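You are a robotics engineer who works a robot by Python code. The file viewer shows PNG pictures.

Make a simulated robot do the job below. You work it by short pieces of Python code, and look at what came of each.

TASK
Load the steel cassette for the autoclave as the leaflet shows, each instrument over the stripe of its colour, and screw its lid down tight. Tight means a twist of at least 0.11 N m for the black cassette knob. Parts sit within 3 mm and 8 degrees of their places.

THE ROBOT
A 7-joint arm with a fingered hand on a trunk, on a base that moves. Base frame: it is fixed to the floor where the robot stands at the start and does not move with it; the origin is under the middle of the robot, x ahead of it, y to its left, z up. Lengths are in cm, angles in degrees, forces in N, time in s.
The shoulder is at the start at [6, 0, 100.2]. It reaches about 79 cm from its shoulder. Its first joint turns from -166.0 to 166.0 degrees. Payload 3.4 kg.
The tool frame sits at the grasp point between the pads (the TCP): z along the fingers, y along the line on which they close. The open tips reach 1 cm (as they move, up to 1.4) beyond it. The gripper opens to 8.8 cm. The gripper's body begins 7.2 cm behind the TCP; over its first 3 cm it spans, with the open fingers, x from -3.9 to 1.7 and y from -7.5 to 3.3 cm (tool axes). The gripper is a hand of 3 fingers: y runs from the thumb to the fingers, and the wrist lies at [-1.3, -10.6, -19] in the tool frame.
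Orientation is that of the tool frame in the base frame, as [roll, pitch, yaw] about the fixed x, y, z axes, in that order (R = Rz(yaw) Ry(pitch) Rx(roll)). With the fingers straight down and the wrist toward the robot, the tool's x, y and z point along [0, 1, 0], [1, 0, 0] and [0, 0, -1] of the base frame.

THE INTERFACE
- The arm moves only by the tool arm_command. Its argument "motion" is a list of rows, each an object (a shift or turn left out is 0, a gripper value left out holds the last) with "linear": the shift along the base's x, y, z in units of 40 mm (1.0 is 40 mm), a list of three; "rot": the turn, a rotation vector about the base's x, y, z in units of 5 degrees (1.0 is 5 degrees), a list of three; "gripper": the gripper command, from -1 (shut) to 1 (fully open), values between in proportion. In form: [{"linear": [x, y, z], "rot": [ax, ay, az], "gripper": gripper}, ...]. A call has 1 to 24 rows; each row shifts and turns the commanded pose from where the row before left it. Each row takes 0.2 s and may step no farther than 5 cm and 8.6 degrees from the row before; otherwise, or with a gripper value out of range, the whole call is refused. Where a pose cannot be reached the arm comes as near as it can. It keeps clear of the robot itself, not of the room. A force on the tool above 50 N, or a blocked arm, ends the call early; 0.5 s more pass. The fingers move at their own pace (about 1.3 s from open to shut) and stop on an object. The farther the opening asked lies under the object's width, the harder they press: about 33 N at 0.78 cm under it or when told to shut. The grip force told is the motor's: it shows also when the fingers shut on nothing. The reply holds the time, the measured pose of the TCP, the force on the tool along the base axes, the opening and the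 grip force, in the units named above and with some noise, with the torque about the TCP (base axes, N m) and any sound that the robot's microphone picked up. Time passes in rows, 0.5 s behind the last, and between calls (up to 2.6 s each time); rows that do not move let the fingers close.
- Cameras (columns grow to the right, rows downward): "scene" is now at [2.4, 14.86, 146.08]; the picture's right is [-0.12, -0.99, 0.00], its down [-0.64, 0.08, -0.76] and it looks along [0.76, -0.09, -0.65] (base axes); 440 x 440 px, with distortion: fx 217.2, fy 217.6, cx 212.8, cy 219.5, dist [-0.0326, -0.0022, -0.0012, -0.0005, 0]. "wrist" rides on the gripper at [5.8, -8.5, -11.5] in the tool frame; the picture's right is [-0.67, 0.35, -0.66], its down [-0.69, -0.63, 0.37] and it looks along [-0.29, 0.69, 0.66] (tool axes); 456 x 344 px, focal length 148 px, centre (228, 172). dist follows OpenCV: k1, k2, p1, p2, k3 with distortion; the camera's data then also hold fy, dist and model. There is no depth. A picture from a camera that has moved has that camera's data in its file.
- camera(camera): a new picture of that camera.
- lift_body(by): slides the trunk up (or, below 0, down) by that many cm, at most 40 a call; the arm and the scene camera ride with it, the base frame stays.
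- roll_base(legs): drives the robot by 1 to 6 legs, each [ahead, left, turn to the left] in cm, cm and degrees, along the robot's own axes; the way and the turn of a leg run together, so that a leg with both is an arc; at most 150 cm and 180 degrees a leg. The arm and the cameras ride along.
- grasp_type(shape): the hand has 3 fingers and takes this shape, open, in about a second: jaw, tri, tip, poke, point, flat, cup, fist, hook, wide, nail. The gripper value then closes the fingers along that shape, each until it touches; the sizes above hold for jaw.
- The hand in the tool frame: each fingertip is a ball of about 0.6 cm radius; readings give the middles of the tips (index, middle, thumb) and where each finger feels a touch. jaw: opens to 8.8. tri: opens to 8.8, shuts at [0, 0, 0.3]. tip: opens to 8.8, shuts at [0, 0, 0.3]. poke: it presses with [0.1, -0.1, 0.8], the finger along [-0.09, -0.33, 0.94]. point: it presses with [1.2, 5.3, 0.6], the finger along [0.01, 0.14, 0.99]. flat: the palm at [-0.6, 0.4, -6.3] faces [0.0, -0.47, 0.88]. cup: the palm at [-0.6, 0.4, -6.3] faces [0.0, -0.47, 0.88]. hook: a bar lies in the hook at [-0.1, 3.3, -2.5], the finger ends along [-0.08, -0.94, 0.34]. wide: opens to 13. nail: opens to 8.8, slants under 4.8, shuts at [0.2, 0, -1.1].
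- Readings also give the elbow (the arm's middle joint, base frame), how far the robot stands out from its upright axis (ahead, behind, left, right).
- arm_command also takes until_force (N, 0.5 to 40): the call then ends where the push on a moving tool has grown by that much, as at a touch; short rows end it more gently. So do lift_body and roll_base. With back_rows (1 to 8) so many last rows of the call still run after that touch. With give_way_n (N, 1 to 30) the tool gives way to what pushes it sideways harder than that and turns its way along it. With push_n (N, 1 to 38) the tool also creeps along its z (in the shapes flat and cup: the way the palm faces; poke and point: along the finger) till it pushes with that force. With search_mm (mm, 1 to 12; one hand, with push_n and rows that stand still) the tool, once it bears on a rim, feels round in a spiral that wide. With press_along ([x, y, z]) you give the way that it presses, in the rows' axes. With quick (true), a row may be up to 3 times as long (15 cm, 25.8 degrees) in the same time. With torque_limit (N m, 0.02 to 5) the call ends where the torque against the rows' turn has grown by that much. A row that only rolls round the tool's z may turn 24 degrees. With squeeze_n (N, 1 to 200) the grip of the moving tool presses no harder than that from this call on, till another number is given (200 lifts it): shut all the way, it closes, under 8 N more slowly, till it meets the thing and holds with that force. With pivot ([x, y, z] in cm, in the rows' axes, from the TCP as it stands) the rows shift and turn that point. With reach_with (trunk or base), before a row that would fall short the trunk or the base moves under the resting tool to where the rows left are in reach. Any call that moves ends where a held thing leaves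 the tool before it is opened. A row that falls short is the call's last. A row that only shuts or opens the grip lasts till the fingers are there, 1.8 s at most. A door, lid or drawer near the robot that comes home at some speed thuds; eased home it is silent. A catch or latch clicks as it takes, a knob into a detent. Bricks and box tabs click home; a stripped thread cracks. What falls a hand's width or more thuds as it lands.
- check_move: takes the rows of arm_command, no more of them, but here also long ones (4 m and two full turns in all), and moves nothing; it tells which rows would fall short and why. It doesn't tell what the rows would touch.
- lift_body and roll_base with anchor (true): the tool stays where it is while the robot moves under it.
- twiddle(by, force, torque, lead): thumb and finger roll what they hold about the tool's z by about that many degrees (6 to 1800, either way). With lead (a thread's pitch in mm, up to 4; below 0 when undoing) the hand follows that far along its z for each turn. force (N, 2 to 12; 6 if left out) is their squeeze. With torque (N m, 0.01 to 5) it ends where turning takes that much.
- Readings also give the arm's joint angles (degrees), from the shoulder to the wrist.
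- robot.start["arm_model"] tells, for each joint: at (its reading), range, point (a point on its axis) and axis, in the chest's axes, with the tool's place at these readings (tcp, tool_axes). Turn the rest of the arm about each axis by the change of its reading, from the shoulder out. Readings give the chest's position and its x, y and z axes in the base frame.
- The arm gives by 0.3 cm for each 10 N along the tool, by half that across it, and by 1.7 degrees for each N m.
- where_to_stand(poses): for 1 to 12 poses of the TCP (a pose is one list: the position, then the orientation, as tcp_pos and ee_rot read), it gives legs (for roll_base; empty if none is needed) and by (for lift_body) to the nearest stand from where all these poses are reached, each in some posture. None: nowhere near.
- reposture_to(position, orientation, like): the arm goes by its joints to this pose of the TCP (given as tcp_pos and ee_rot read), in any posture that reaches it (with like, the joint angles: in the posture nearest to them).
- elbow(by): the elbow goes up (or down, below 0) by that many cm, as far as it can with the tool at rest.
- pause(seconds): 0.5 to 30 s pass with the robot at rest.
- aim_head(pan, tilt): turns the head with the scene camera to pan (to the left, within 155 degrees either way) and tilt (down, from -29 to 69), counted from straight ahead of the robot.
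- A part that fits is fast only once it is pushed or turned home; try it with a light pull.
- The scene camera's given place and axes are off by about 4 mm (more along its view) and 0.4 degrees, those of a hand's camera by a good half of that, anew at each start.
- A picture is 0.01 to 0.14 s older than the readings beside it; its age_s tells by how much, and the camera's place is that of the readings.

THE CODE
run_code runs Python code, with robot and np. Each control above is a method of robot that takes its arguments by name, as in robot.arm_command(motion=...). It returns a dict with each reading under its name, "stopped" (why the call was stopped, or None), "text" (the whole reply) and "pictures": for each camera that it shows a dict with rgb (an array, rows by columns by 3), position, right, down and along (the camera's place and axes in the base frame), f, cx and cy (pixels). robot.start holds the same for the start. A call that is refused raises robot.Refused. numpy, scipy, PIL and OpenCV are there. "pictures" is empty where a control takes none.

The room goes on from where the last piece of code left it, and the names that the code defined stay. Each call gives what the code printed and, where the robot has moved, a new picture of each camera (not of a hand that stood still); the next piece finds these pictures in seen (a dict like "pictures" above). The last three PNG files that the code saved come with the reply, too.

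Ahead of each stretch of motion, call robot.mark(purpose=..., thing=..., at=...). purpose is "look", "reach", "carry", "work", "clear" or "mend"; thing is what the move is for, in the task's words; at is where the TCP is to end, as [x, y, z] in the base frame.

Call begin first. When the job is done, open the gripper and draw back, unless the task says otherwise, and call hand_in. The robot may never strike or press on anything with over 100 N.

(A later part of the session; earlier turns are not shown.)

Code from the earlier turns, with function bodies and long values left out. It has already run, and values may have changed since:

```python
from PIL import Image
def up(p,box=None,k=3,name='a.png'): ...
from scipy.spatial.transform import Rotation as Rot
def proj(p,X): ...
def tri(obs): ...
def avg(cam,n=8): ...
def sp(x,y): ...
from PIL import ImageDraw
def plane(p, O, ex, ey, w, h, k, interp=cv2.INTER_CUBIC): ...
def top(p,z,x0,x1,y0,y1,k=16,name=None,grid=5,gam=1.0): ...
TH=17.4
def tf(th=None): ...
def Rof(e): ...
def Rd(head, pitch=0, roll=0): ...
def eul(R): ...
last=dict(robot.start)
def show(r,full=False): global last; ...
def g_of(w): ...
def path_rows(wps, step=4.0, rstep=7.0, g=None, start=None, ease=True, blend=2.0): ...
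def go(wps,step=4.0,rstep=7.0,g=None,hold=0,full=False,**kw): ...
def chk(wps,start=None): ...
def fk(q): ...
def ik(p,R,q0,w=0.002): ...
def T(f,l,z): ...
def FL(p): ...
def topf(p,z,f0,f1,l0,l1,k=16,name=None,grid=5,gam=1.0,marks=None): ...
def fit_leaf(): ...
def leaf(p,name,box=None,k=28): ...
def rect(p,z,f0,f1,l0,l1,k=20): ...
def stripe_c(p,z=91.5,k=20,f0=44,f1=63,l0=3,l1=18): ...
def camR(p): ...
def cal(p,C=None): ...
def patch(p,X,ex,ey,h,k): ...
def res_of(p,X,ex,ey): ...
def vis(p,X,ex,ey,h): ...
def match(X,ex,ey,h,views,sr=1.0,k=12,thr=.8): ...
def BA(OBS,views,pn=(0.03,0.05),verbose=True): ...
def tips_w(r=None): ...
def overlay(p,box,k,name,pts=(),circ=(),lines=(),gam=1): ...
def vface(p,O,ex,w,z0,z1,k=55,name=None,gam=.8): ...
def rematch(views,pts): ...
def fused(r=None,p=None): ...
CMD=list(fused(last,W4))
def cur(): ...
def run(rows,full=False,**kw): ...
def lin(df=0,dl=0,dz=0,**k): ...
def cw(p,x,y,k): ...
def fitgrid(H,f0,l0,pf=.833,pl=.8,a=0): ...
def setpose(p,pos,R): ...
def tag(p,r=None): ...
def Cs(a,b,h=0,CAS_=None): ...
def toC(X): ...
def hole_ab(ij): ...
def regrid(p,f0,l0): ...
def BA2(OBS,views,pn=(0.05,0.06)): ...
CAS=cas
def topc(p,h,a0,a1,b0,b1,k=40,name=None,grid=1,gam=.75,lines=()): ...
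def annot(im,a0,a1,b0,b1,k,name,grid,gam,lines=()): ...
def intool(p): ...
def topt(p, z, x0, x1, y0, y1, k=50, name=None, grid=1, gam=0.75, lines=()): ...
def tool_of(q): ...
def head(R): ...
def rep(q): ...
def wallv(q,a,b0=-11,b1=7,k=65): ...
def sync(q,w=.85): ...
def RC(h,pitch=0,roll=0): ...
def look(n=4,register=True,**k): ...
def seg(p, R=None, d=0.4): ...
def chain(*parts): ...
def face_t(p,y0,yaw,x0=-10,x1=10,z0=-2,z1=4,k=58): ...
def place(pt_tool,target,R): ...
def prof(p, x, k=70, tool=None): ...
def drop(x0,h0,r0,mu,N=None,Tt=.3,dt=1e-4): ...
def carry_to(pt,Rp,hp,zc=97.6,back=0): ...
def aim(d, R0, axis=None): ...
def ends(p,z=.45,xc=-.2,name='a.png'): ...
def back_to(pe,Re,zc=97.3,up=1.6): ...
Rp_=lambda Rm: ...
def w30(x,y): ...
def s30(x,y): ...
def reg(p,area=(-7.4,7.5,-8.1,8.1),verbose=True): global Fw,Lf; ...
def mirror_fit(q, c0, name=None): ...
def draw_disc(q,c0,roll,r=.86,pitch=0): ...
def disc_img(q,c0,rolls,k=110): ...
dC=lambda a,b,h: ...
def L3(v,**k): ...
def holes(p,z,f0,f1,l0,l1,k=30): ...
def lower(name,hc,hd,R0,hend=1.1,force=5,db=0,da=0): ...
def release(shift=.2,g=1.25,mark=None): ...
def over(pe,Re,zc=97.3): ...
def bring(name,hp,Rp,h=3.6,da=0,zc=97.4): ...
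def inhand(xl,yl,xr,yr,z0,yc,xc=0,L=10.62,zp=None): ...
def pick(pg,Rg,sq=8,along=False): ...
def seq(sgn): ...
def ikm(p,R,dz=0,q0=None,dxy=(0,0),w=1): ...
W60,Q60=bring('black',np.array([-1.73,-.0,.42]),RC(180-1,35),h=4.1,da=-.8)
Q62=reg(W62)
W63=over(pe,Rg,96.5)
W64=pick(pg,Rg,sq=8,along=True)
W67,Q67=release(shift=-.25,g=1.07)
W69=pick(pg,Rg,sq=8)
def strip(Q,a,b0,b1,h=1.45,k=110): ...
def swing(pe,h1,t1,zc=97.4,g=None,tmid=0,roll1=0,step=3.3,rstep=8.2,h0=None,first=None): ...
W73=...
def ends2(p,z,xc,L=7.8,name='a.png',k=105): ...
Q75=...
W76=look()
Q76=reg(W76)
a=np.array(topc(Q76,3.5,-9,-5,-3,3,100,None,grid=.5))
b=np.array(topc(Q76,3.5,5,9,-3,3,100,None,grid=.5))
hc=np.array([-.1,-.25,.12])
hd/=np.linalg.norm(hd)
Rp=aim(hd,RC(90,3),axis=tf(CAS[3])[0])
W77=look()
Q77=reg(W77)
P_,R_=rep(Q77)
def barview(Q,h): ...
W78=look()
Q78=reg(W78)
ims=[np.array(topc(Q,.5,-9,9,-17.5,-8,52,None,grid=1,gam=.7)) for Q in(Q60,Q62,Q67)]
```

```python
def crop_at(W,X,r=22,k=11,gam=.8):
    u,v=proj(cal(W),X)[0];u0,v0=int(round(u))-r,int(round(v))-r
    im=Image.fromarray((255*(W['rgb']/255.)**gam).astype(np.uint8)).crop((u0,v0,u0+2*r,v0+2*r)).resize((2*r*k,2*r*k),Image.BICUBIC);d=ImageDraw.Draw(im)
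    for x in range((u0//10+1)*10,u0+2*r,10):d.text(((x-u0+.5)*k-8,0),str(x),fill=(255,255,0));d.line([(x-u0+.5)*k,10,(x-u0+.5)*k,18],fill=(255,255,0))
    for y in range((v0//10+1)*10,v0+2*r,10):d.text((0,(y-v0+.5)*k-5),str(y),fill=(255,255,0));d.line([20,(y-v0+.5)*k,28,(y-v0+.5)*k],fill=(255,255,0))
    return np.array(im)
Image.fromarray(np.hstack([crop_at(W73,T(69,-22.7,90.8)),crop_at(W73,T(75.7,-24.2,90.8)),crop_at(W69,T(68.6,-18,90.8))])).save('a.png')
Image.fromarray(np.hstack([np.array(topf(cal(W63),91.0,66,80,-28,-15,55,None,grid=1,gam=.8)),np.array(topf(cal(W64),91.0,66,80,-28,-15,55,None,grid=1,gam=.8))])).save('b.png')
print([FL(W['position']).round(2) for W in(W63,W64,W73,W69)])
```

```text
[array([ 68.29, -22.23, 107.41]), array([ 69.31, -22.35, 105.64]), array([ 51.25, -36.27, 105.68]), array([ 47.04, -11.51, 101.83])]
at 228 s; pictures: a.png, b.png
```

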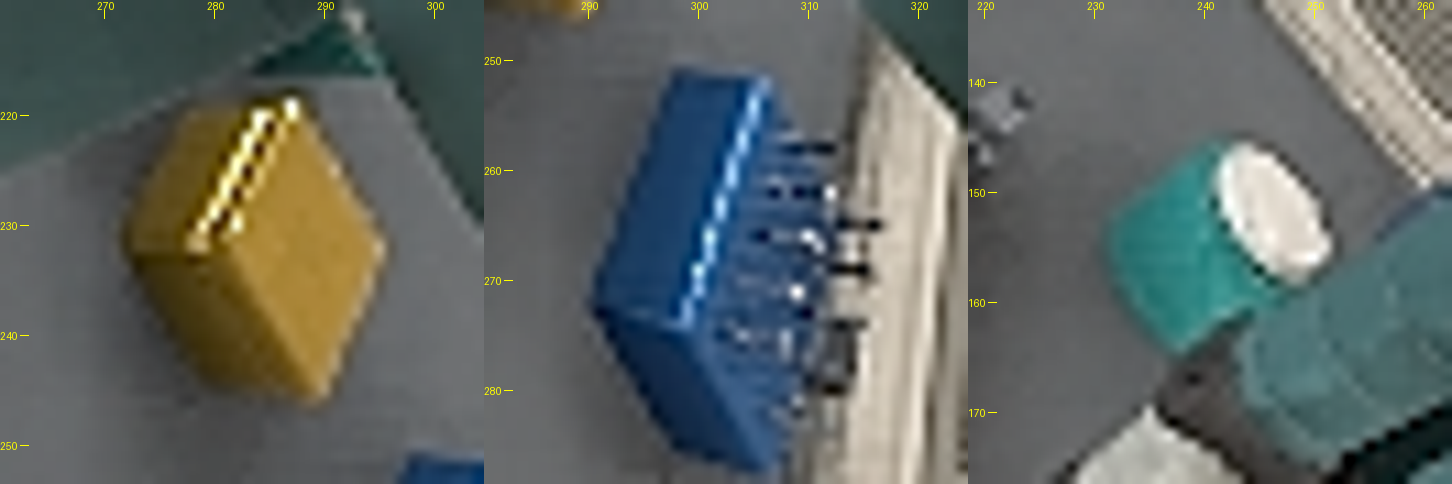

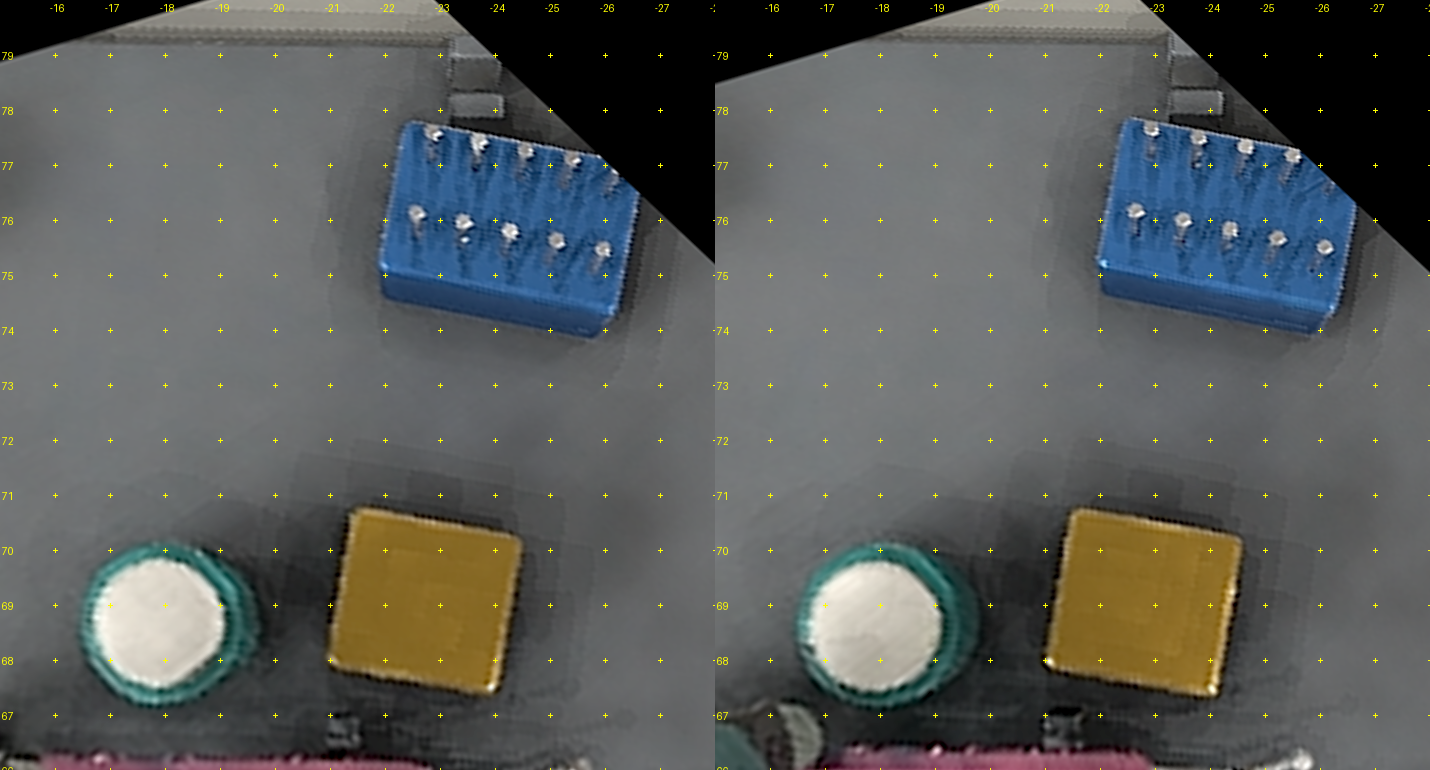

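```python
c63,c73,c69,c64=cal(W63),cal(W73),cal(W69),cal(W64)
def t2(fl,W,uv,z=91.0):
    u,v=proj(c63,T(fl[0],fl[1],z))[0];X,e=tri([(c63,u,v),(W,*uv)]);print(FL(X).round(2),e);return FL(X)
print('block');B=[t2((75.2,-21.9),c73,(305.7,251.5)),t2((74.3,-26.2),c73,(298.5,274)),t2((74.62,-21.95),c73,(298,251)),t2((73.88,-25.85),c73,(290.3,272.7))]
print('bur');t2((76.1,-22.55),c73,(312.5,258))
print('amber');A=[t2((67.93,-20.97),c73,(287.3,218.5)),t2((67.37,-23.98),c73,(280.5,232)),t2((70.22,-24.5),c73,(289.7,246)),t2((70.8,-21.45),c73,(295.7,232))]
print('jar');t2((68.68,-17.87),c69,(246.3,151.8))
def reachinfo(name,p,R,q0):
    q,m,e,el=ikm(p,R,0,np.array(q0,float));print(name,q.round(0),'margin',round(m,1),'err',round(e,2),el.round(0))
for ro in(0,6,10,14):reachinfo('block pick roll %d'%ro,T(76.1,-24.2,91.2),Rd(TH-100,3,ro),[0,60,0,30,0,100,90])
for ro in(0,6):reachinfo('amber pick roll %d'%ro,T(69.05,-22.7,92),Rd(TH-100,0,ro),[0,60,0,30,0,100,90])
reachinfo('block place',Cs(-4.85,-12.28,1.5),RC(0,6,8),[0,0,0,130,0,30,0])
reachinfo('jar +180',Cs(5,-12.28,2),RC(180,10),[-17,60,60,48,-32,110,-135])
reachinfo('jar -180',Cs(5,-12.28,2),RC(180,10),[-60,60,-60,48,32,110,135])
```

```text
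block
[ 75.1  -21.88  91.19] [0.03, 0.03]
[ 74.19 -26.12  91.29] [0.01, 0.01]
[ 75.07 -21.94  89.84] [0.02, 0.02]
[ 74.28 -26.13  89.87] [0.05, 0.05]
bur
[ 75.56 -22.54  92.17] [0.01, 0.01]
amber
[ 67.95 -21.02  91.63] [0.01, 0.01]
[ 67.43 -23.94  91.62] [0.03, 0.03]
[ 70.12 -24.38  91.71] [0.04, 0.04]
[ 70.68 -21.46  91.69] [0.04, 0.04]
jar
[ 68.67 -18.11  91.83] [0.01, 0.01]
block pick roll 0 [-12.  73.  -8.  14. -27.  91.  91.] margin 11.8 err 3.2 [ 43.   2. 105.]
block pick roll 6 [-12.  73.  -8.  14. -27.  88.  94.] margin 11.8 err 1.78 [ 43.   2. 105.]
block pick roll 10 [-13.  73. -14.  14. -21.  86.  96.] margin 11.9 err 0.83 [ 43.   2. 105.]
block pick roll 14 [-15.  69. -16.  22. -20.  80. 100.] margin 20.1 err 0.0 [ 42.   3. 107.]
amber pick roll 0 [-19.  53. -14.  47. -26.  83.  97.] margin 32.0 err 0.0 [ 39.   4. 113.]
amber pick roll 6 [-20.  47. -13.  59. -29.  74. 104.] margin 40.7 err 0.0 [ 38.   4. 116.]
block place [-16. -15.   7. 140.  12.  24.  -0.] margin 7.4 err 0.0 [ 14.  -3. 126.]
jar +180 [  -1.   47.   44.   66.  -20.  103. -155.] margin 12.1 err 0.0 [ 38.  -0. 116.]
jar -180 [-59.  55. -63.  66.  41. 110. 166.] margin 5.0 err 0.0 [ 32.  15. 114.]
at 228 s; pictures: none, as the robot has not moved
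```

```python
BLK=T(75.97,-24.27,91.24)
Rg=Rd(TH-100.8,2,14);hp=np.array([-.1,0,-.02]);pg=place(hp,BLK,Rg);pe=pg+T(-.5,0,2.6)
print(FL(pg),FL(pe),head(cur()[1]))
rows=swing(pe,TH-100.8,2,98.2,g=g_of(5.0),tmid=8,roll1=14,rstep=8.5)
if rows:
    print(robot.check_move(motion=[dict(linear=list(np.sum([r['linear'] for r in rows[i:i+2]],0)),rot=list(np.degrees((Rot.from_rotvec(np.radians(5*np.array(rows[min(i+1,len(rows)-1)]['rot'])*(i+1<len(rows))))*Rot.from_rotvec(np.radians(5*np.array(rows[i]['rot'])))).as_rotvec())/5)) for i in range(0,len(rows),2)]+[L3(pg-pe)])['text'])
```

```text
[ 76.07003235 -24.28925224  91.24478336] [ 75.57003235 -24.28925224  93.84478336] 107.34576275487822
25 every row is in reach
every row is in reach
fingertips at the last pose, as now bent (base frame): [[80.6, -1.8, 90.9], [79.3, -2.0, 90.6], [79.8, 1.0, 91.0]]
at 228 s; pictures: scene, wrist
```

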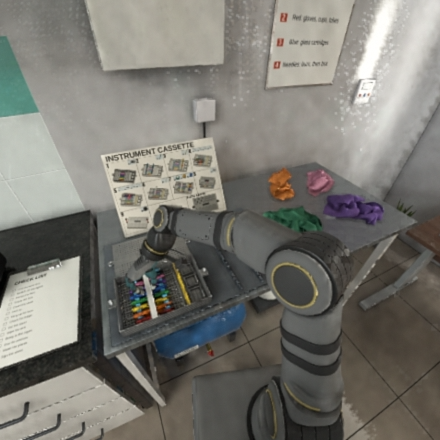

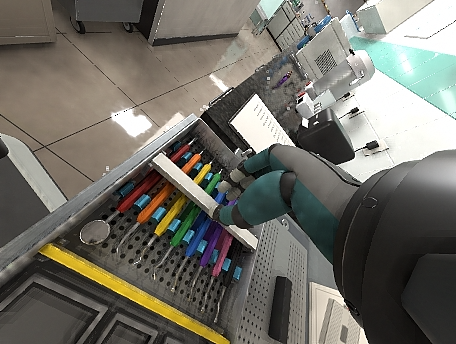

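```python
def swing2(pe,h1,t1,zc=97.6,g=None,tmid=0,roll1=0,h0=None,vmax=3.6,rmax=8.45,n=None,up0=.0,hp=None):
    # smooth arc: rise, cross, sink; the turn is spread over the way
    p0,R0=cur();h0=head(R0) if h0 is None else h0
    E=(Rd(h0).inv()*R0).as_euler('XYZ',degrees=True);t0,r0,y0=E
    u=np.linspace(0,1,401)
    def ss(x):x=np.clip(x,0,1);return x*x*(3-2*x)
    s=ss((u-.06)/.88);t=np.clip((u-.02)/.94,0,1);t=.8*t+.2*ss(t)
    z=np.where(u<.5,p0[2]+(zc-p0[2])*np.sin(np.clip(u/.22,0,1)*np.pi/2),pe[2]+(zc-pe[2])*np.sin(np.clip((1-u)/.22,0,1)*np.pi/2))
    P=p0[None]+(np.array(pe)-p0)[None]*s[:,None];P[:,2]=z
    Rs=[Rd(h0+(h1-h0)*k)*Rot.from_euler('XYZ',[t0+(t1-t0)*k+tmid*np.sin(np.pi*k),r0+(roll1-r0)*k,y0*(1-k)],degrees=True) for k in t]
    dp=np.linalg.norm(np.diff(P,axis=0),axis=1);dr=np.array([np.degrees((b*a.inv()).magnitude()) for a,b in zip(Rs[:-1],Rs[1:])])
    vm=vmax*(.3+.7*np.clip(np.minimum(u[1:],1-u[:-1])/.15,0,1))
    c=np.concatenate([[0],np.cumsum(np.maximum(dp/vm,dr/rmax))]);n=n or int(np.ceil(c[-1]))
    idx=np.interp(np.linspace(0,c[-1],n+1),c,np.arange(401));S=[]
    for x in idx:
        i=min(int(x),399);f=x-i;S.append((P[i]+f*(P[i+1]-P[i]),Rot.from_rotvec(f*(Rs[i+1]*Rs[i].inv()).as_rotvec())*Rs[i]))
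    rows=[{'linear':[float(v) for v in (b[0]-a[0])/4],'rot':[float(v) for v in np.degrees((b[1]*a[1].inv()).as_rotvec())/5]} for a,b in zip(S[:-1],S[1:])]
    if g is not None:rows[min(1,n-1)]['gripper']=g
    k=1 if n<=23 else 2
    S2=S[::k]+([S[-1]] if (len(S)-1)%k else [])
    cr=[{'linear':[float(v) for v in (b[0]-a[0])/4],'rot':[float(v) for v in np.degrees((b[1]*a[1].inv()).as_rotvec())/5]} for a,b in zip(S2[:-1],S2[1:])]
    tx=robot.check_move(motion=cr)['text'].split('\n')[0];print(n,'rows',tx,'max rot',round(max(np.linalg.norm(r['rot'])*5 for r in rows),2))
    swing2.S=S
    return rows if tx.startswith('every') else None
rows=swing2(pe,TH-100.8,2,97.8,g=g_of(5.0),tmid=5,roll1=14,rmax=8.55)
print(np.array([FL(s[0]) for s in swing2.S]).round(1).T)
if rows and len(rows)<=24:
    robot.mark(purpose='reach',thing='blue bur block',at=list(pg.round(1)))
    r=run(rows);print(last['elbow'])
    W79=look();topf(cal(W79),91.24,71,81,-31,-17,70,'a.png',grid=1,gam=.8);up(W79,None,2.2,'c.png');print(FL(W79['tcp'][0]),FL(W79['position']))
```

```text
24 rows every row is in reach max rot 8.42
[[ 53.2  53.2  53.4  53.9  54.6  55.4  56.5  57.6  58.9  60.2  61.6  63.
   64.4  65.8  67.2  68.6  69.9  71.2  72.3  73.4  74.3  75.   75.4  75.6
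   75.6]
 [ 11.   11.   10.8  10.    8.9   7.5   5.9   4.    2.1  -0.   -2.2  -4.4
   -6.6  -8.9 -11.1 -13.2 -15.3 -17.3 -19.2 -20.8 -22.3 -23.4 -24.1 -24.3
  -24.3]
 [ 95.2  96.2  97.   97.5  97.7  97.8  97.8  97.8  97.8  97.8  97.8  97.8
   97.8  97.8  97.8  97.8  97.8  97.8  97.8  97.8  97.7  97.2  96.4  95.2
   93.8]]
t 233.9 stop None p [79.42, -0.67, 93.74] r [-177.9, -13.9, 6.0] F [0.0, 0.0, -0.1] T [0.0, 0.0, 0.02] w 4.91 gf 0.0 
   tips [[0.55, 3.15, 0.29], [-0.85, 3.14, 0.28], [0.06, -3.16, 0.24]] q [-13.9, 68.4, -13.6, 17.6, -23.2, 84.4, 98.7] {"joints allow a turn about the tool's z of": [0.0, 0.0]}
   FL [ 75.64 -24.52  93.79] err [ 0.07 -0.23 -0.06] [ 0.08  0.03 -0.13]
[42.44, 2.49, 106.6]
[ 75.50294845 -24.45479405  93.8157062 ] [ 80.06126157 -17.04301649 106.71059414]
at 234 s; pictures: scene, wrist, a.png, c.png
```

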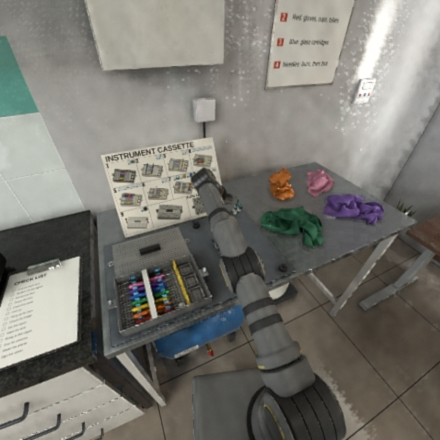

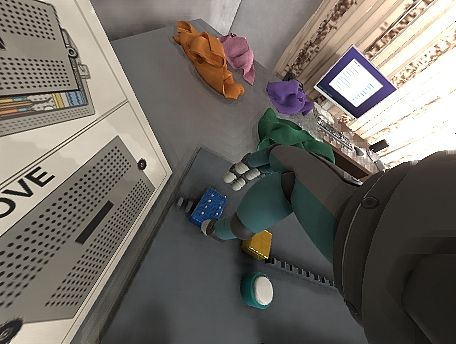

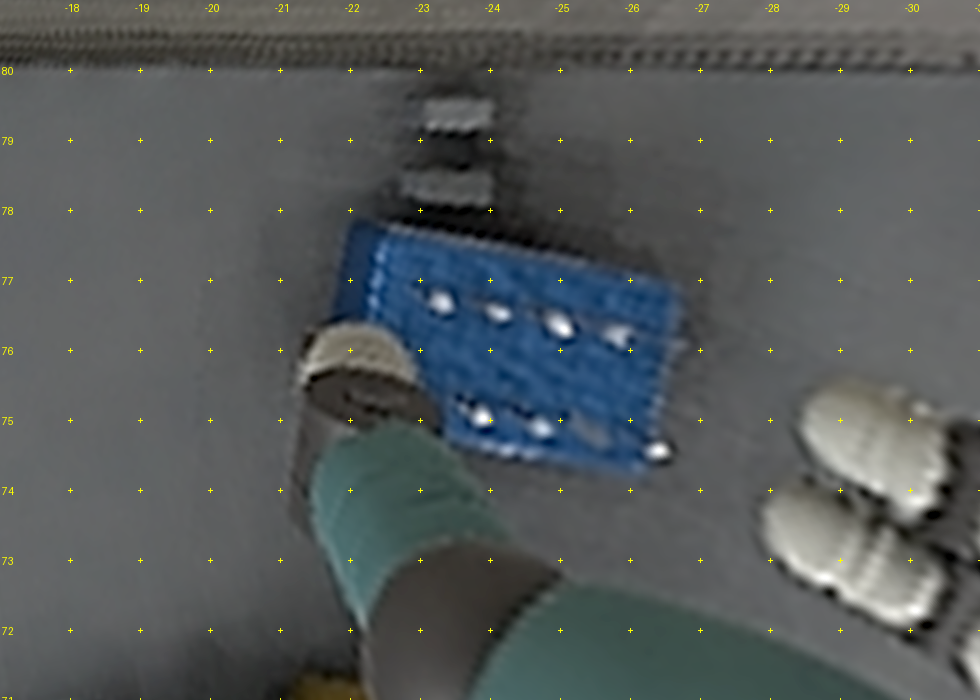

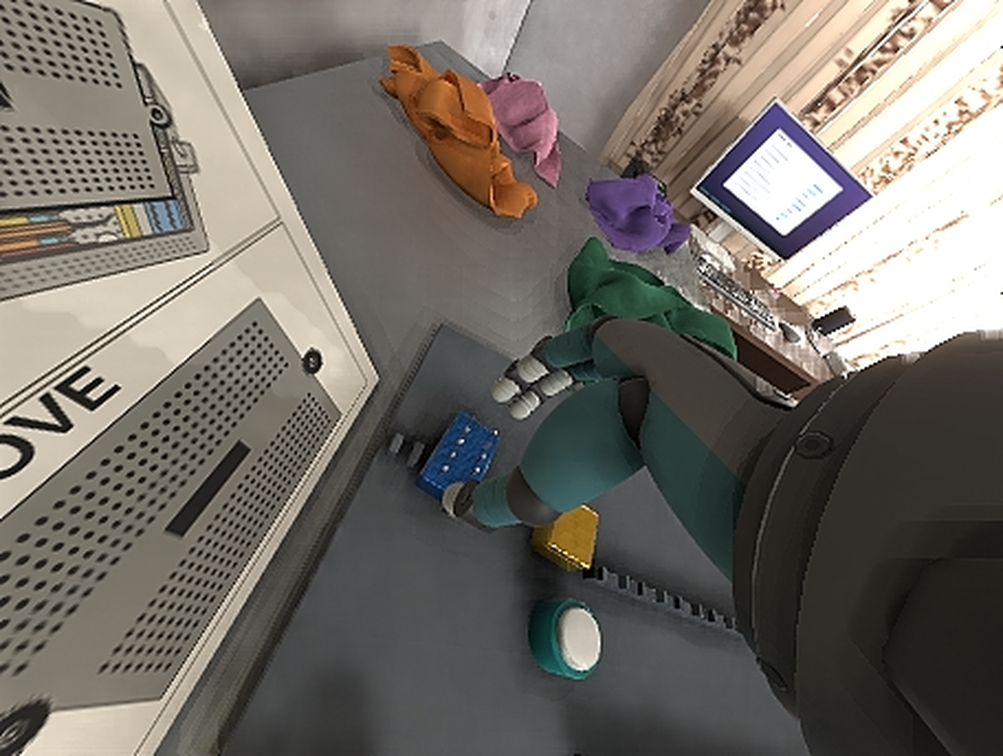

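```python
def side_t(p,x=0,y0=-6,y1=6,z0=-6,z1=2,k=60):
    im=plane(intool(p),np.array([x,y0,z0]),[0,1,0],[0,0,1],y1-y0,z1-z0,k)
    im=Image.fromarray((255*(im/255.)**.75).astype(np.uint8));d=ImageDraw.Draw(im)
    for y in range(y0,y1):
        d.text(((y-y0)*k,0),str(y),fill=(255,255,0))
        for z in range(z0,z1):u,v=(y-y0)*k,(z-z0)*k;d.line([u-2,v,u+2,v],fill=(255,255,0));d.line([u,v-2,u,v+2],fill=(255,255,0))
    for z in range(z0,z1):d.text((0,(z-z0)*k),str(z),fill=(255,255,0))
    return np.array(im)
Image.fromarray(np.vstack([side_t(W79,0.05),side_t(W73,0.05)])).save('a.png')
```

```text
at 234 s; pictures: a.png
```

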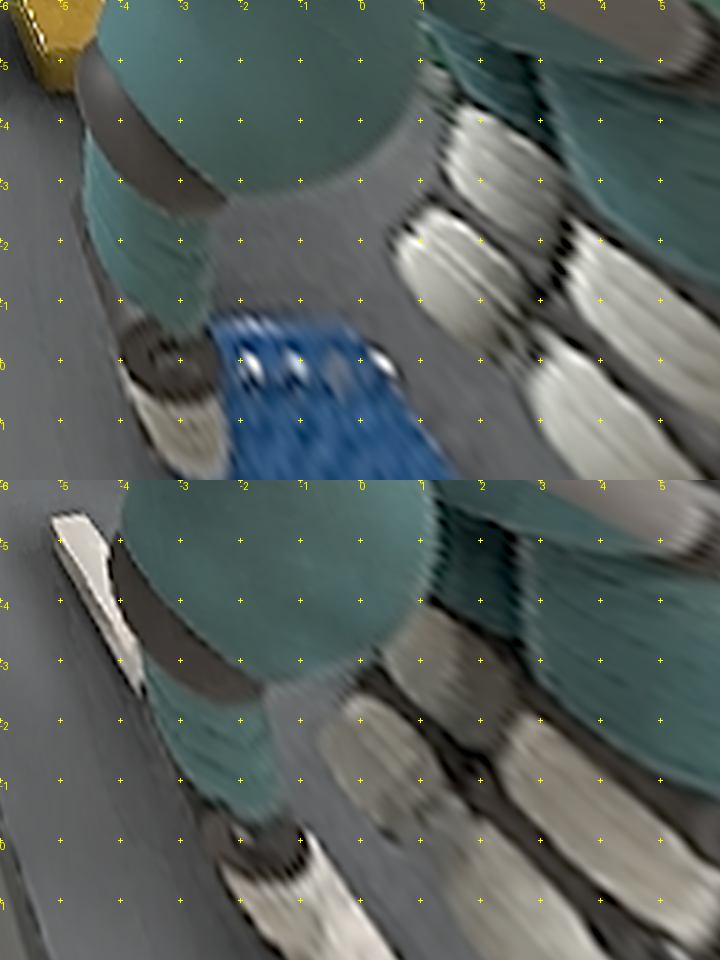

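```python
CMD[0]=CMD[0]+.4*(W79['tcp'][0]-CMD[0])
Rg=Rd(TH-101,0,14);hp=np.array([-.1,0,-.05]);pg=place(hp,T(76.03,-24.35,91.24),Rg)
chk([(pg,Rg)])
W80=pick(pg,Rg,sq=8,along=True)
if W80 is None: W80=look()
topt(W80,0,-4,4,-4,4,90,'a.png',grid=.5,gam=.8);up(W80,(160,130,300,260),7,'c.png')
```

```text
every row is in reach
fingertips at the last pose, as now bent (base frame): [[80.8, -3.4, 91.1], [79.5, -3.6, 90.7], [79.6, 2.8, 91.1]]
t 235.9 stop None p [79.86, -0.33, 91.3] r [-179.6, -14.1, 6.3] F [0.0, -0.6, -0.1] T [0.04, -0.02, 0.02] w 4.91 gf 0.0 
   tips [[0.55, 3.15, 0.29], [-0.85, 3.14, 0.28], [0.06, -3.16, 0.24]] q [-15.2, 70.0, -14.9, 19.9, -24.0, 81.5, 101.2] {"joints allow a turn about the tool's z of": [0.0, -150.0]}
   FL [ 76.19 -24.29  91.28] err [0.05 0.08 0.06] [ 0.32 -0.21  0.04]
depth err [-0.17 -0.06 -0.06]
t 237.3 stop None p [79.86, -0.35, 91.27] r [-179.6, -14.0, 6.3] F [-0.3, -0.1, 0.3] T [-0.01, 0.01, 0.0] w 4.02 gf 8.3 
   tips [[0.47, 2.61, 0.31], [-0.93, 2.54, 0.29], [0.01, -2.6, 0.2]] q [-15.2, 70.0, -14.9, 19.9, -24.0, 81.5, 101.2] {'mean force': [-0.08, 0.04, -0.22], 'touch': [[0.5, 2.17, 0.3], [-0.9, 2.24, 0.34], [-0.02, -2.22, 0.13]], "joints allow a turn about the tool's z of": [0.0, -150.0]}
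   FL [ 76.18 -24.3   91.26] err [0.03 0.05 0.03] [ 0.33 -0.16  0.04]
tcp [ 75.97 -24.29  91.22] aim [ 76.14 -24.37  91.22]
at 237 s; pictures: scene, wrist, a.png, c.png
```

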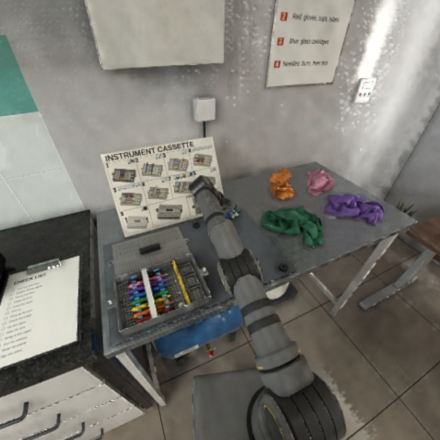

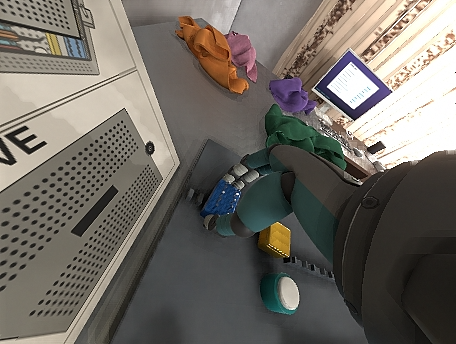

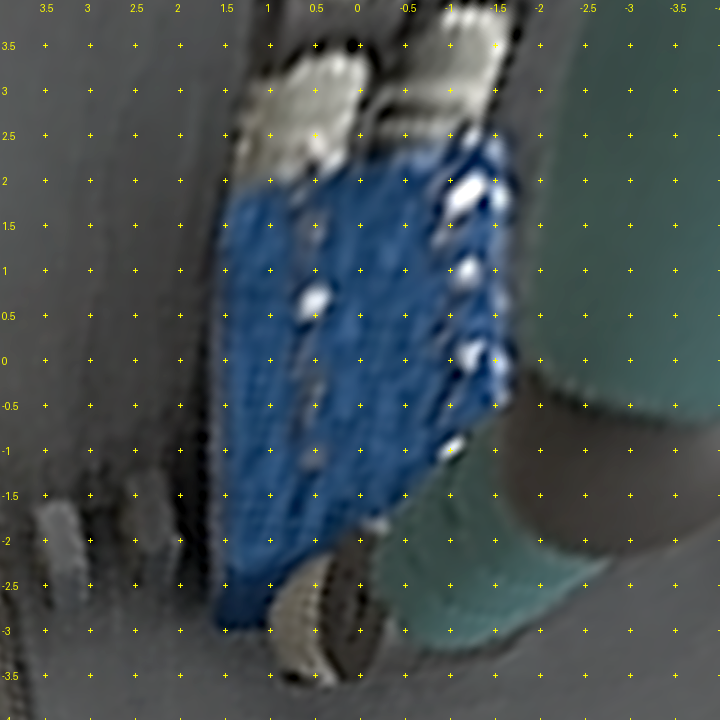

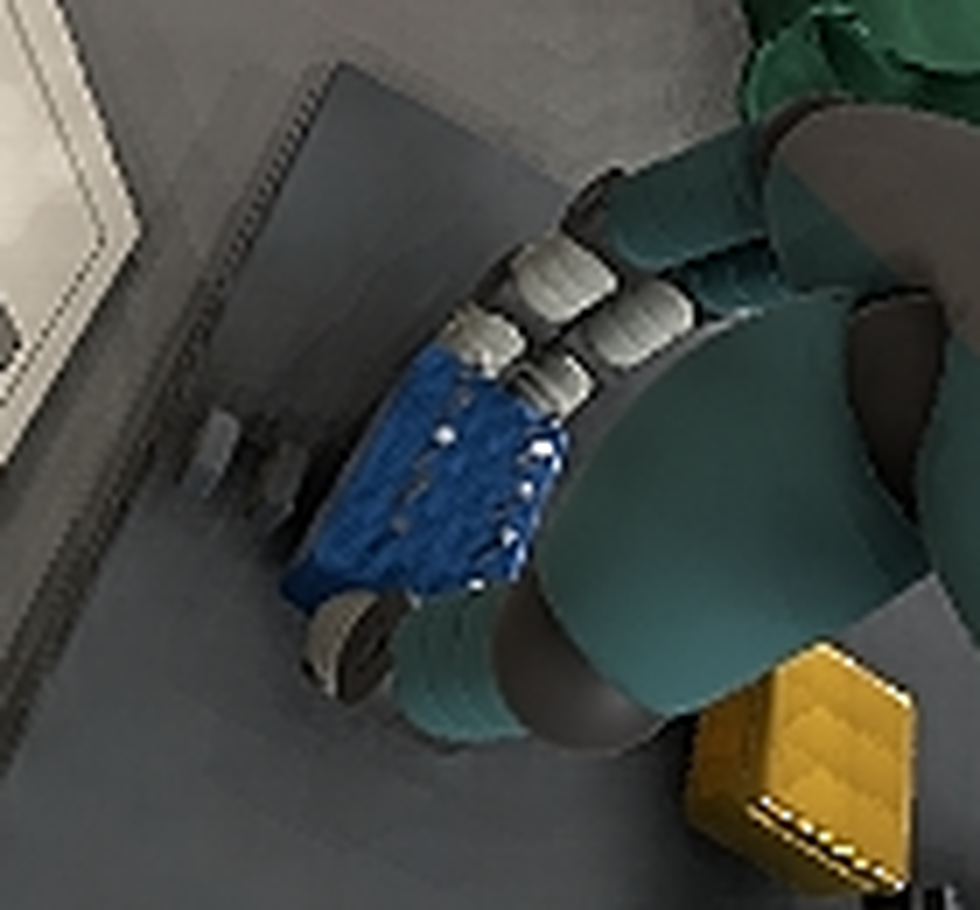

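```python
def topg(p,Rtg,z,x0=-3,x1=3,y0=-4,y1=4,k=90,name=None,lines=()):
    # view in a frame G fixed in the tool (Rtg: G->tool), origin TCP
    im=plane(intool(p),Rtg.apply([x1,y1,z]),Rtg.apply([-1,0,0]),Rtg.apply([0,-1,0]),x1-x0,y1-y0,k);return annot(im,y0,y1,x0,x1,k,name,.5,.8,lines)
Rtg=Rot.from_euler('y',-14,degrees=True)
hpG=np.array([0,0,0.]);Rp=RC(0,9,14)
pe=Cs(-4.55,-12.28,5.3)
robot.mark(purpose='carry',thing='blue bur block',at=list(Cs(-4.6,-12.28,2).round(1)))
rows=swing2(pe,CAS[3],9,97.8,tmid=3,roll1=14,vmax=3.2,rmax=8)
print(np.array([FL(s[0]) for s in swing2.S]).round(1).T)
if rows:
    r=run(rows);print(last['elbow'])
    W81=look();Q81=reg(W81);rep(Q81)
    Image.fromarray(np.hstack([np.array(topg(W80,Rtg,0)),np.array(topg(W81,Rtg,0))])).save('a.png');topc(Q81,.5,-9,3,-17,-8,70,'b.png');up(W81,None,2.2,'c.png')
```

```text
17 rows every row is in reach max rot 7.69
[[ 76.2  76.2  76.2  75.9  74.6  72.7  70.3  67.9  65.6  63.2  60.9  58.5
   56.1  53.8  51.5  49.7  48.7  48.7]
 [-24.3 -24.3 -24.3 -24.1 -23.1 -21.4 -19.5 -17.5 -15.5 -13.6 -11.6  -9.6
   -7.7  -5.7  -3.8  -2.3  -1.5  -1.5]
 [ 91.2  92.3  93.8  95.9  97.6  97.8  97.8  97.8  97.8  97.8  97.8  97.8
   97.8  97.8  97.8  97.6  96.6  95.4]]
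t 240.4 stop stopped in row 14: the held thing left the tool; the commanded pose is now the measured one p [57.53, 8.88, 97.8] r [-171.4, -14.1, 68.2] F [0.3, 0.4, -1.0] T [0.0, 0.02, 0.02] w 2.21 gf 0.1 
   tips [[0.48, 1.5, 0.32], [-0.92, 1.76, 0.3], [0.04, -1.68, 0.23]] q [-15.5, -3.3, 0.5, 116.4, -11.7, 36.8, 48.8] {"joints allow a turn about the tool's z of": [120.0, -10.0], 'stopped in row 14': 'the held thing left the tool; the commanded pose is now the measured one'}
   FL [57.54 -8.75 97.83] err [ 8.83 -7.27  2.47] [-1.000e-02 -6.800e-01 -3.664e+01]
[19.01, -2.78, 126.38]
reg n 45 shift C [ 0.01 -0.04 -0.06] rot [-0.03  0.05  0.06] res 0.07
tool in C [  4.27 -19.63   7.77] head -36.67 tilt [ 1.98 16.04] | cmd [  4.34 -19.48   7.77] -36.61
at 241 s; pictures: scene, wrist, a.png, b.png, c.png
```

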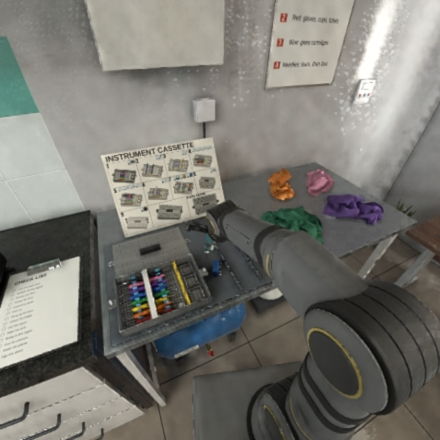

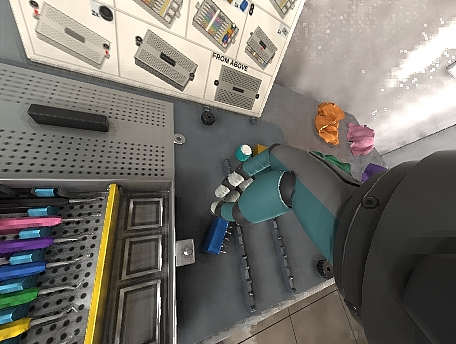

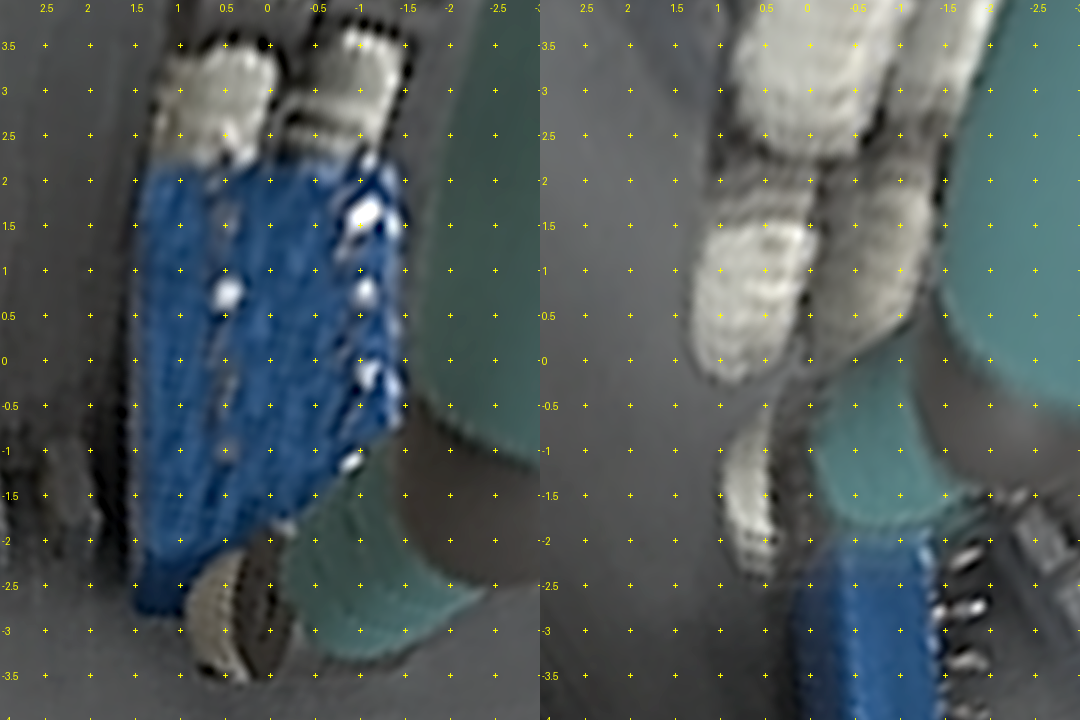

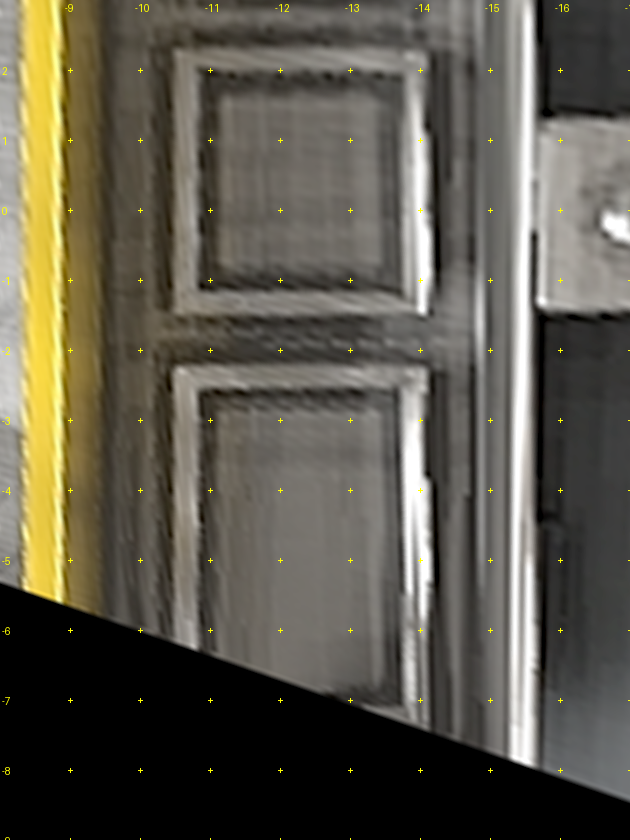

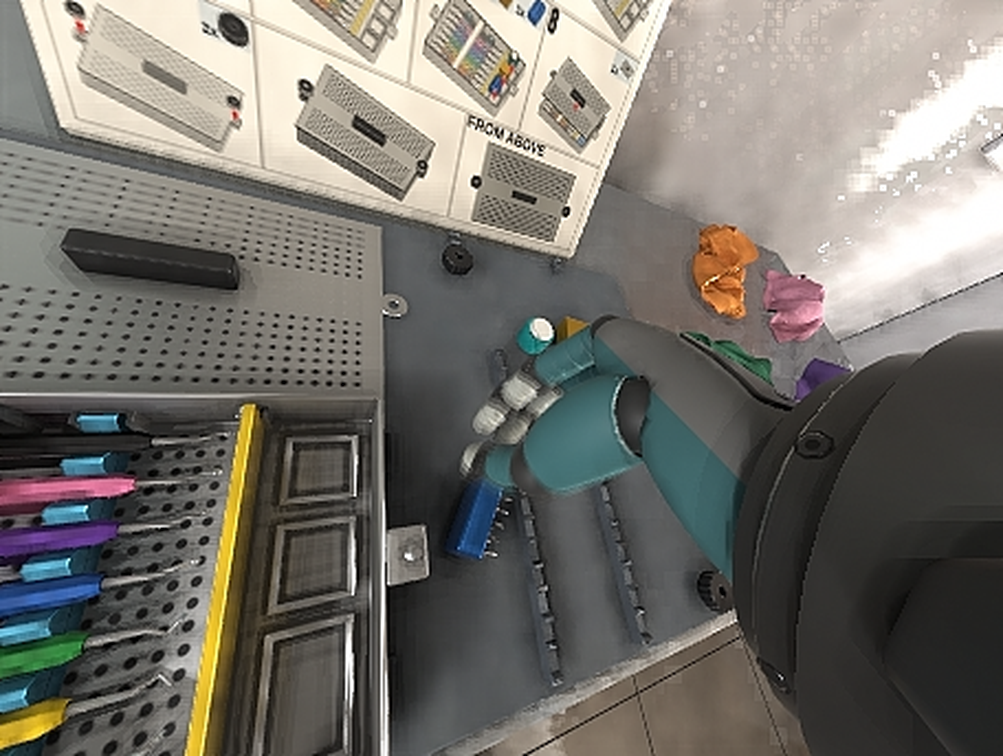

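```python
W82=look(8);Q82=reg(W82);S82=avg('scene',10)
print(FL(Q82['position']),last['text'])
a=np.array(topf(Q82,92.5,50,64,-17,-4,60,None,grid=1,gam=.7));b=np.array(topf(Q82,89.8,50,64,-17,-4,60,None,grid=1,gam=.7))
Image.fromarray(np.hstack([a,b])).save('a.png')
Image.fromarray(np.hstack([crop_at(W82,T(56,-11.5,91),30,12,.7),crop_at(S82,T(56,-11.5,91),20,18,.7)])).save('b.png')
```

```text
reg n 46 shift C [ 0.01 -0.04 -0.06] rot [-0.03  0.05  0.05] res 0.07
[ 53.89444599  -2.22550684 111.5354817 ] t: 240.4
tcp_pos: [57.53, 8.88, 97.8]
ee_rot: [-171.4, -14.1, 68.2]
wrist_force: [0.3, 0.4, -1.0]
torque: [0.0, 0.02, 0.02]
width: 2.21
gripper_force: 0.1
shape: jaw
fingertips: [[0.48, 1.5, 0.32], [-0.92, 1.76, 0.3], [0.04, -1.68, 0.23]]
joint angles: [-15.5, -3.3, 0.5, 116.4, -11.7, 36.8, 48.8]
elbow: [19.01, -2.78, 126.38]
joints allow a turn about the tool's z of: [120.0, -10.0]
trunk travel left (down, up): [-47.5, 11.5]
robot x, y, heading: [11.81, -3.1, 0.0]
stands out: [50.6, 26.7, 26.6, 26.6]
chest position: [11.48, -2.81, 100.13]
chest axes: [[1.0, 0.0, 0.0002], [0.0, 1.0, -0.0007], [-0.0002, 0.0007, 1.0]]
head pan, tilt: [-6.7, 40.4]
stopped in row 14: the held thing left the tool; the commanded pose is now the measured one
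at 241 s; pictures: a.png, b.png
```

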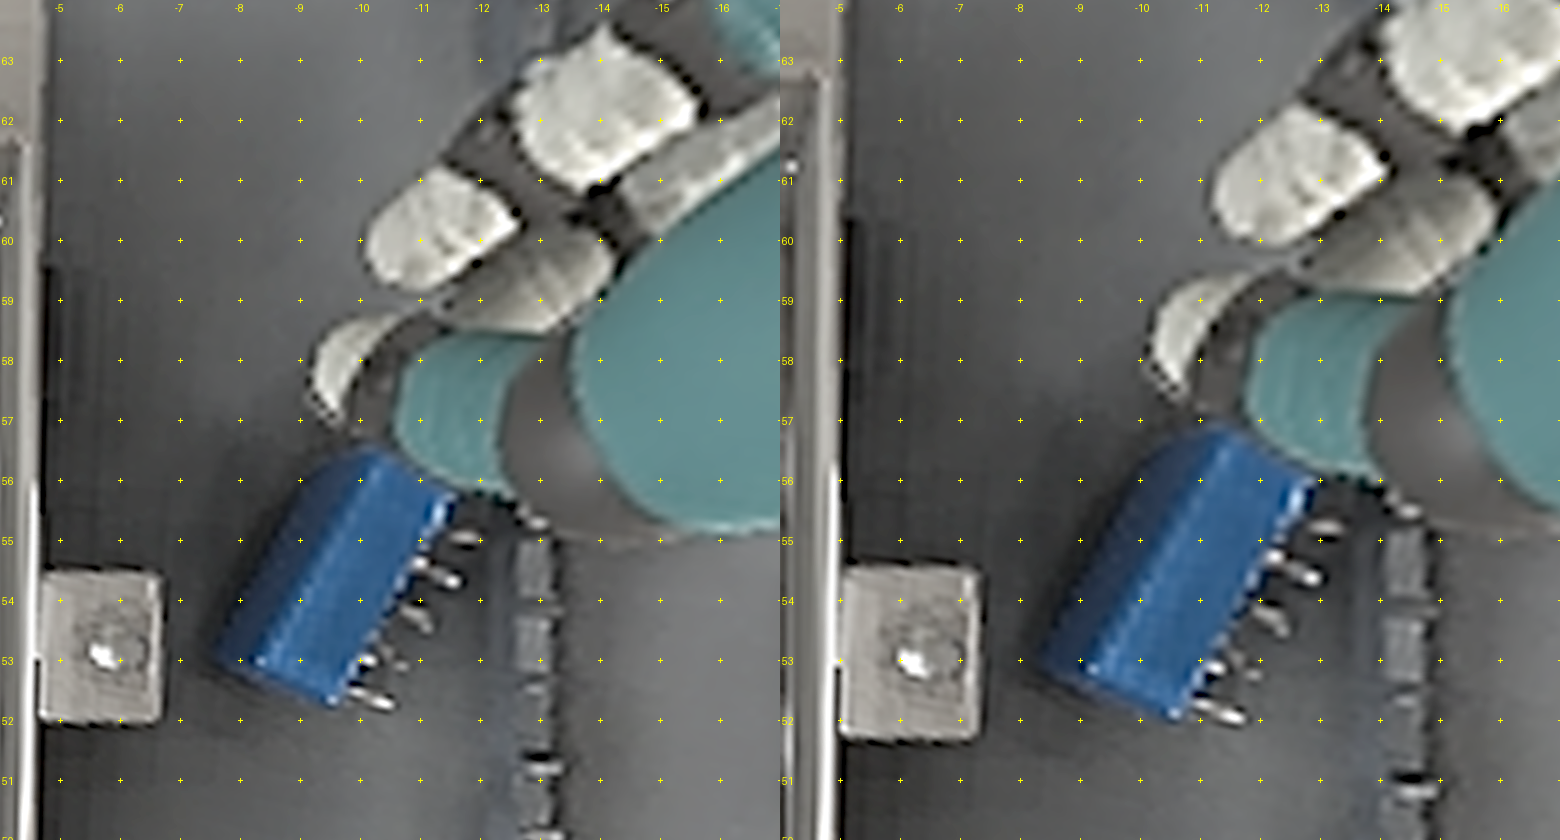

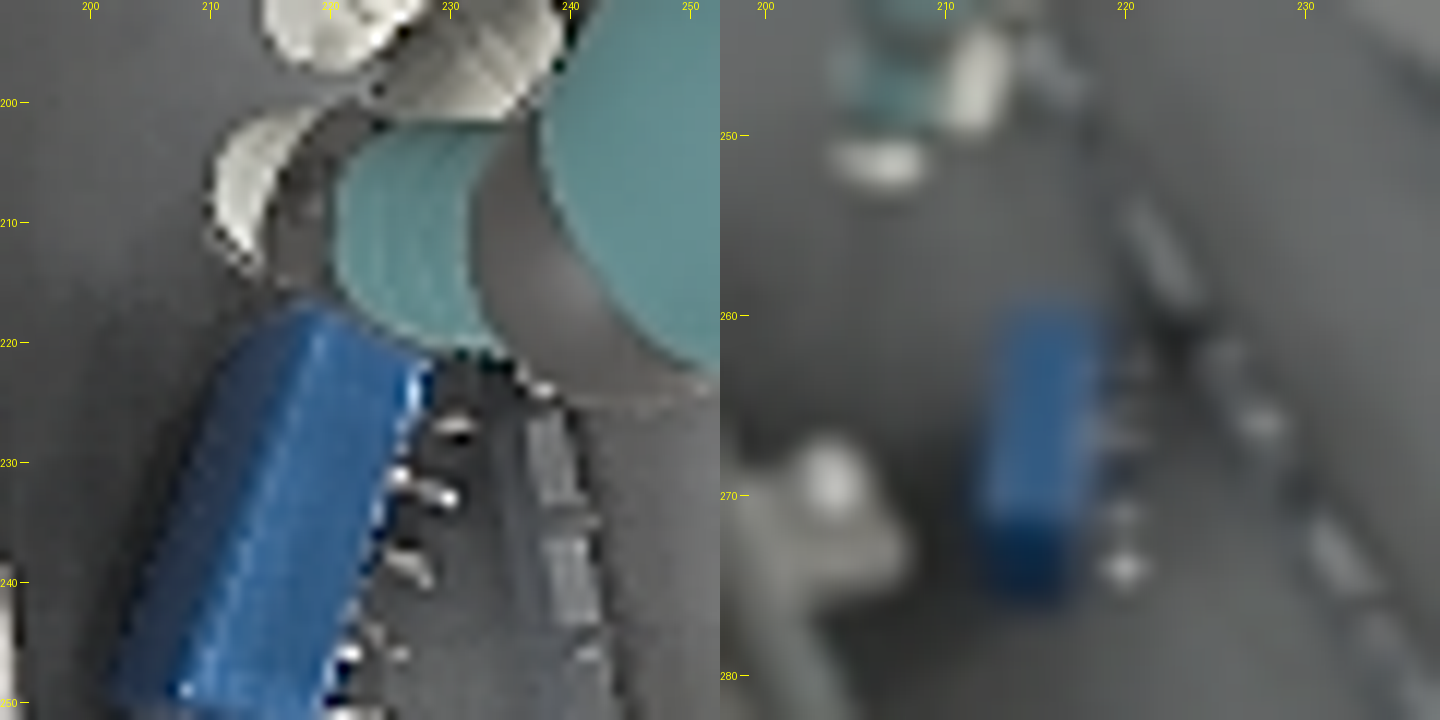

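```python
sync(Q82,.6)
Rg=Rd(TH-28.7,0,35);pg=T(54.4,-9.9,91.9);pe=pg+[0,0,2.6]
robot.mark(purpose='mend',thing='blue bur block',at=list(pg.round(1)))
p0,R0=cur()
wps=[(p0+(pe-p0)*[.8,.8,.3],Rot.from_rotvec(.75*(Rg*R0.inv()).as_rotvec())*R0),(pe,Rg)]
rows=path_rows(wps,step=1.6,rstep=6,g=g_of(5.2));print(len(rows),robot.check_move(motion=rows+[L3(pg-pe)])['text'])
r=run(rows,until_force=4);print(last['elbow'])
W83=look();Q83=reg(W83);rep(Q83)
a=np.array(topf(Q83,92.5,49,61,-16,-4,62,None,grid=1,gam=.7));b=np.array(topf(Q83,89.8,49,61,-16,-4,62,None,grid=1,gam=.7))
Image.fromarray(np.hstack([a,b])).save('a.png');up(W83,None,2.2,'c.png');print(FL(Q83['position']))
```

```text
6 every row is in reach
fingertips at the last pose, as now bent (base frame): [[55.6, 7.3, 92.0], [55.6, 6.2, 91.2], [53.9, 7.3, 91.9]]
t 244.2 stop None p [54.72, 6.83, 94.65] r [-180.0, -35.0, 78.9] F [-0.9, 0.3, 0.0] T [0.03, 0.04, 0.02] w 5.26 gf 0.0 
   tips [[0.55, 3.08, 0.31], [-0.89, 3.16, 0.33], [-0.03, -3.3, 0.32]] q [-52.0, -17.0, -48.2, 140.1, 49.6, 9.4, -23.4] {"joints allow a turn about the tool's z of": [0.0, -230.0]}
   FL [54.33 -9.82 94.64] err [-0.07  0.08  0.14] [-0.    0.    0.25]
[15.91, -8.95, 125.75]
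reg n 25 shift C [-0.   -0.1  -0.05] rot [-0.03  0.05 -0.  ] res 0.11
tool in C [  1.11 -20.69   4.48] head -28.02 tilt [15.43 28.99] | cmd [  1.19 -20.63   4.48] -28.25
[ 45.86275866  -7.06979183 107.41156205]
at 244 s; pictures: scene, wrist, a.png, c.png
```

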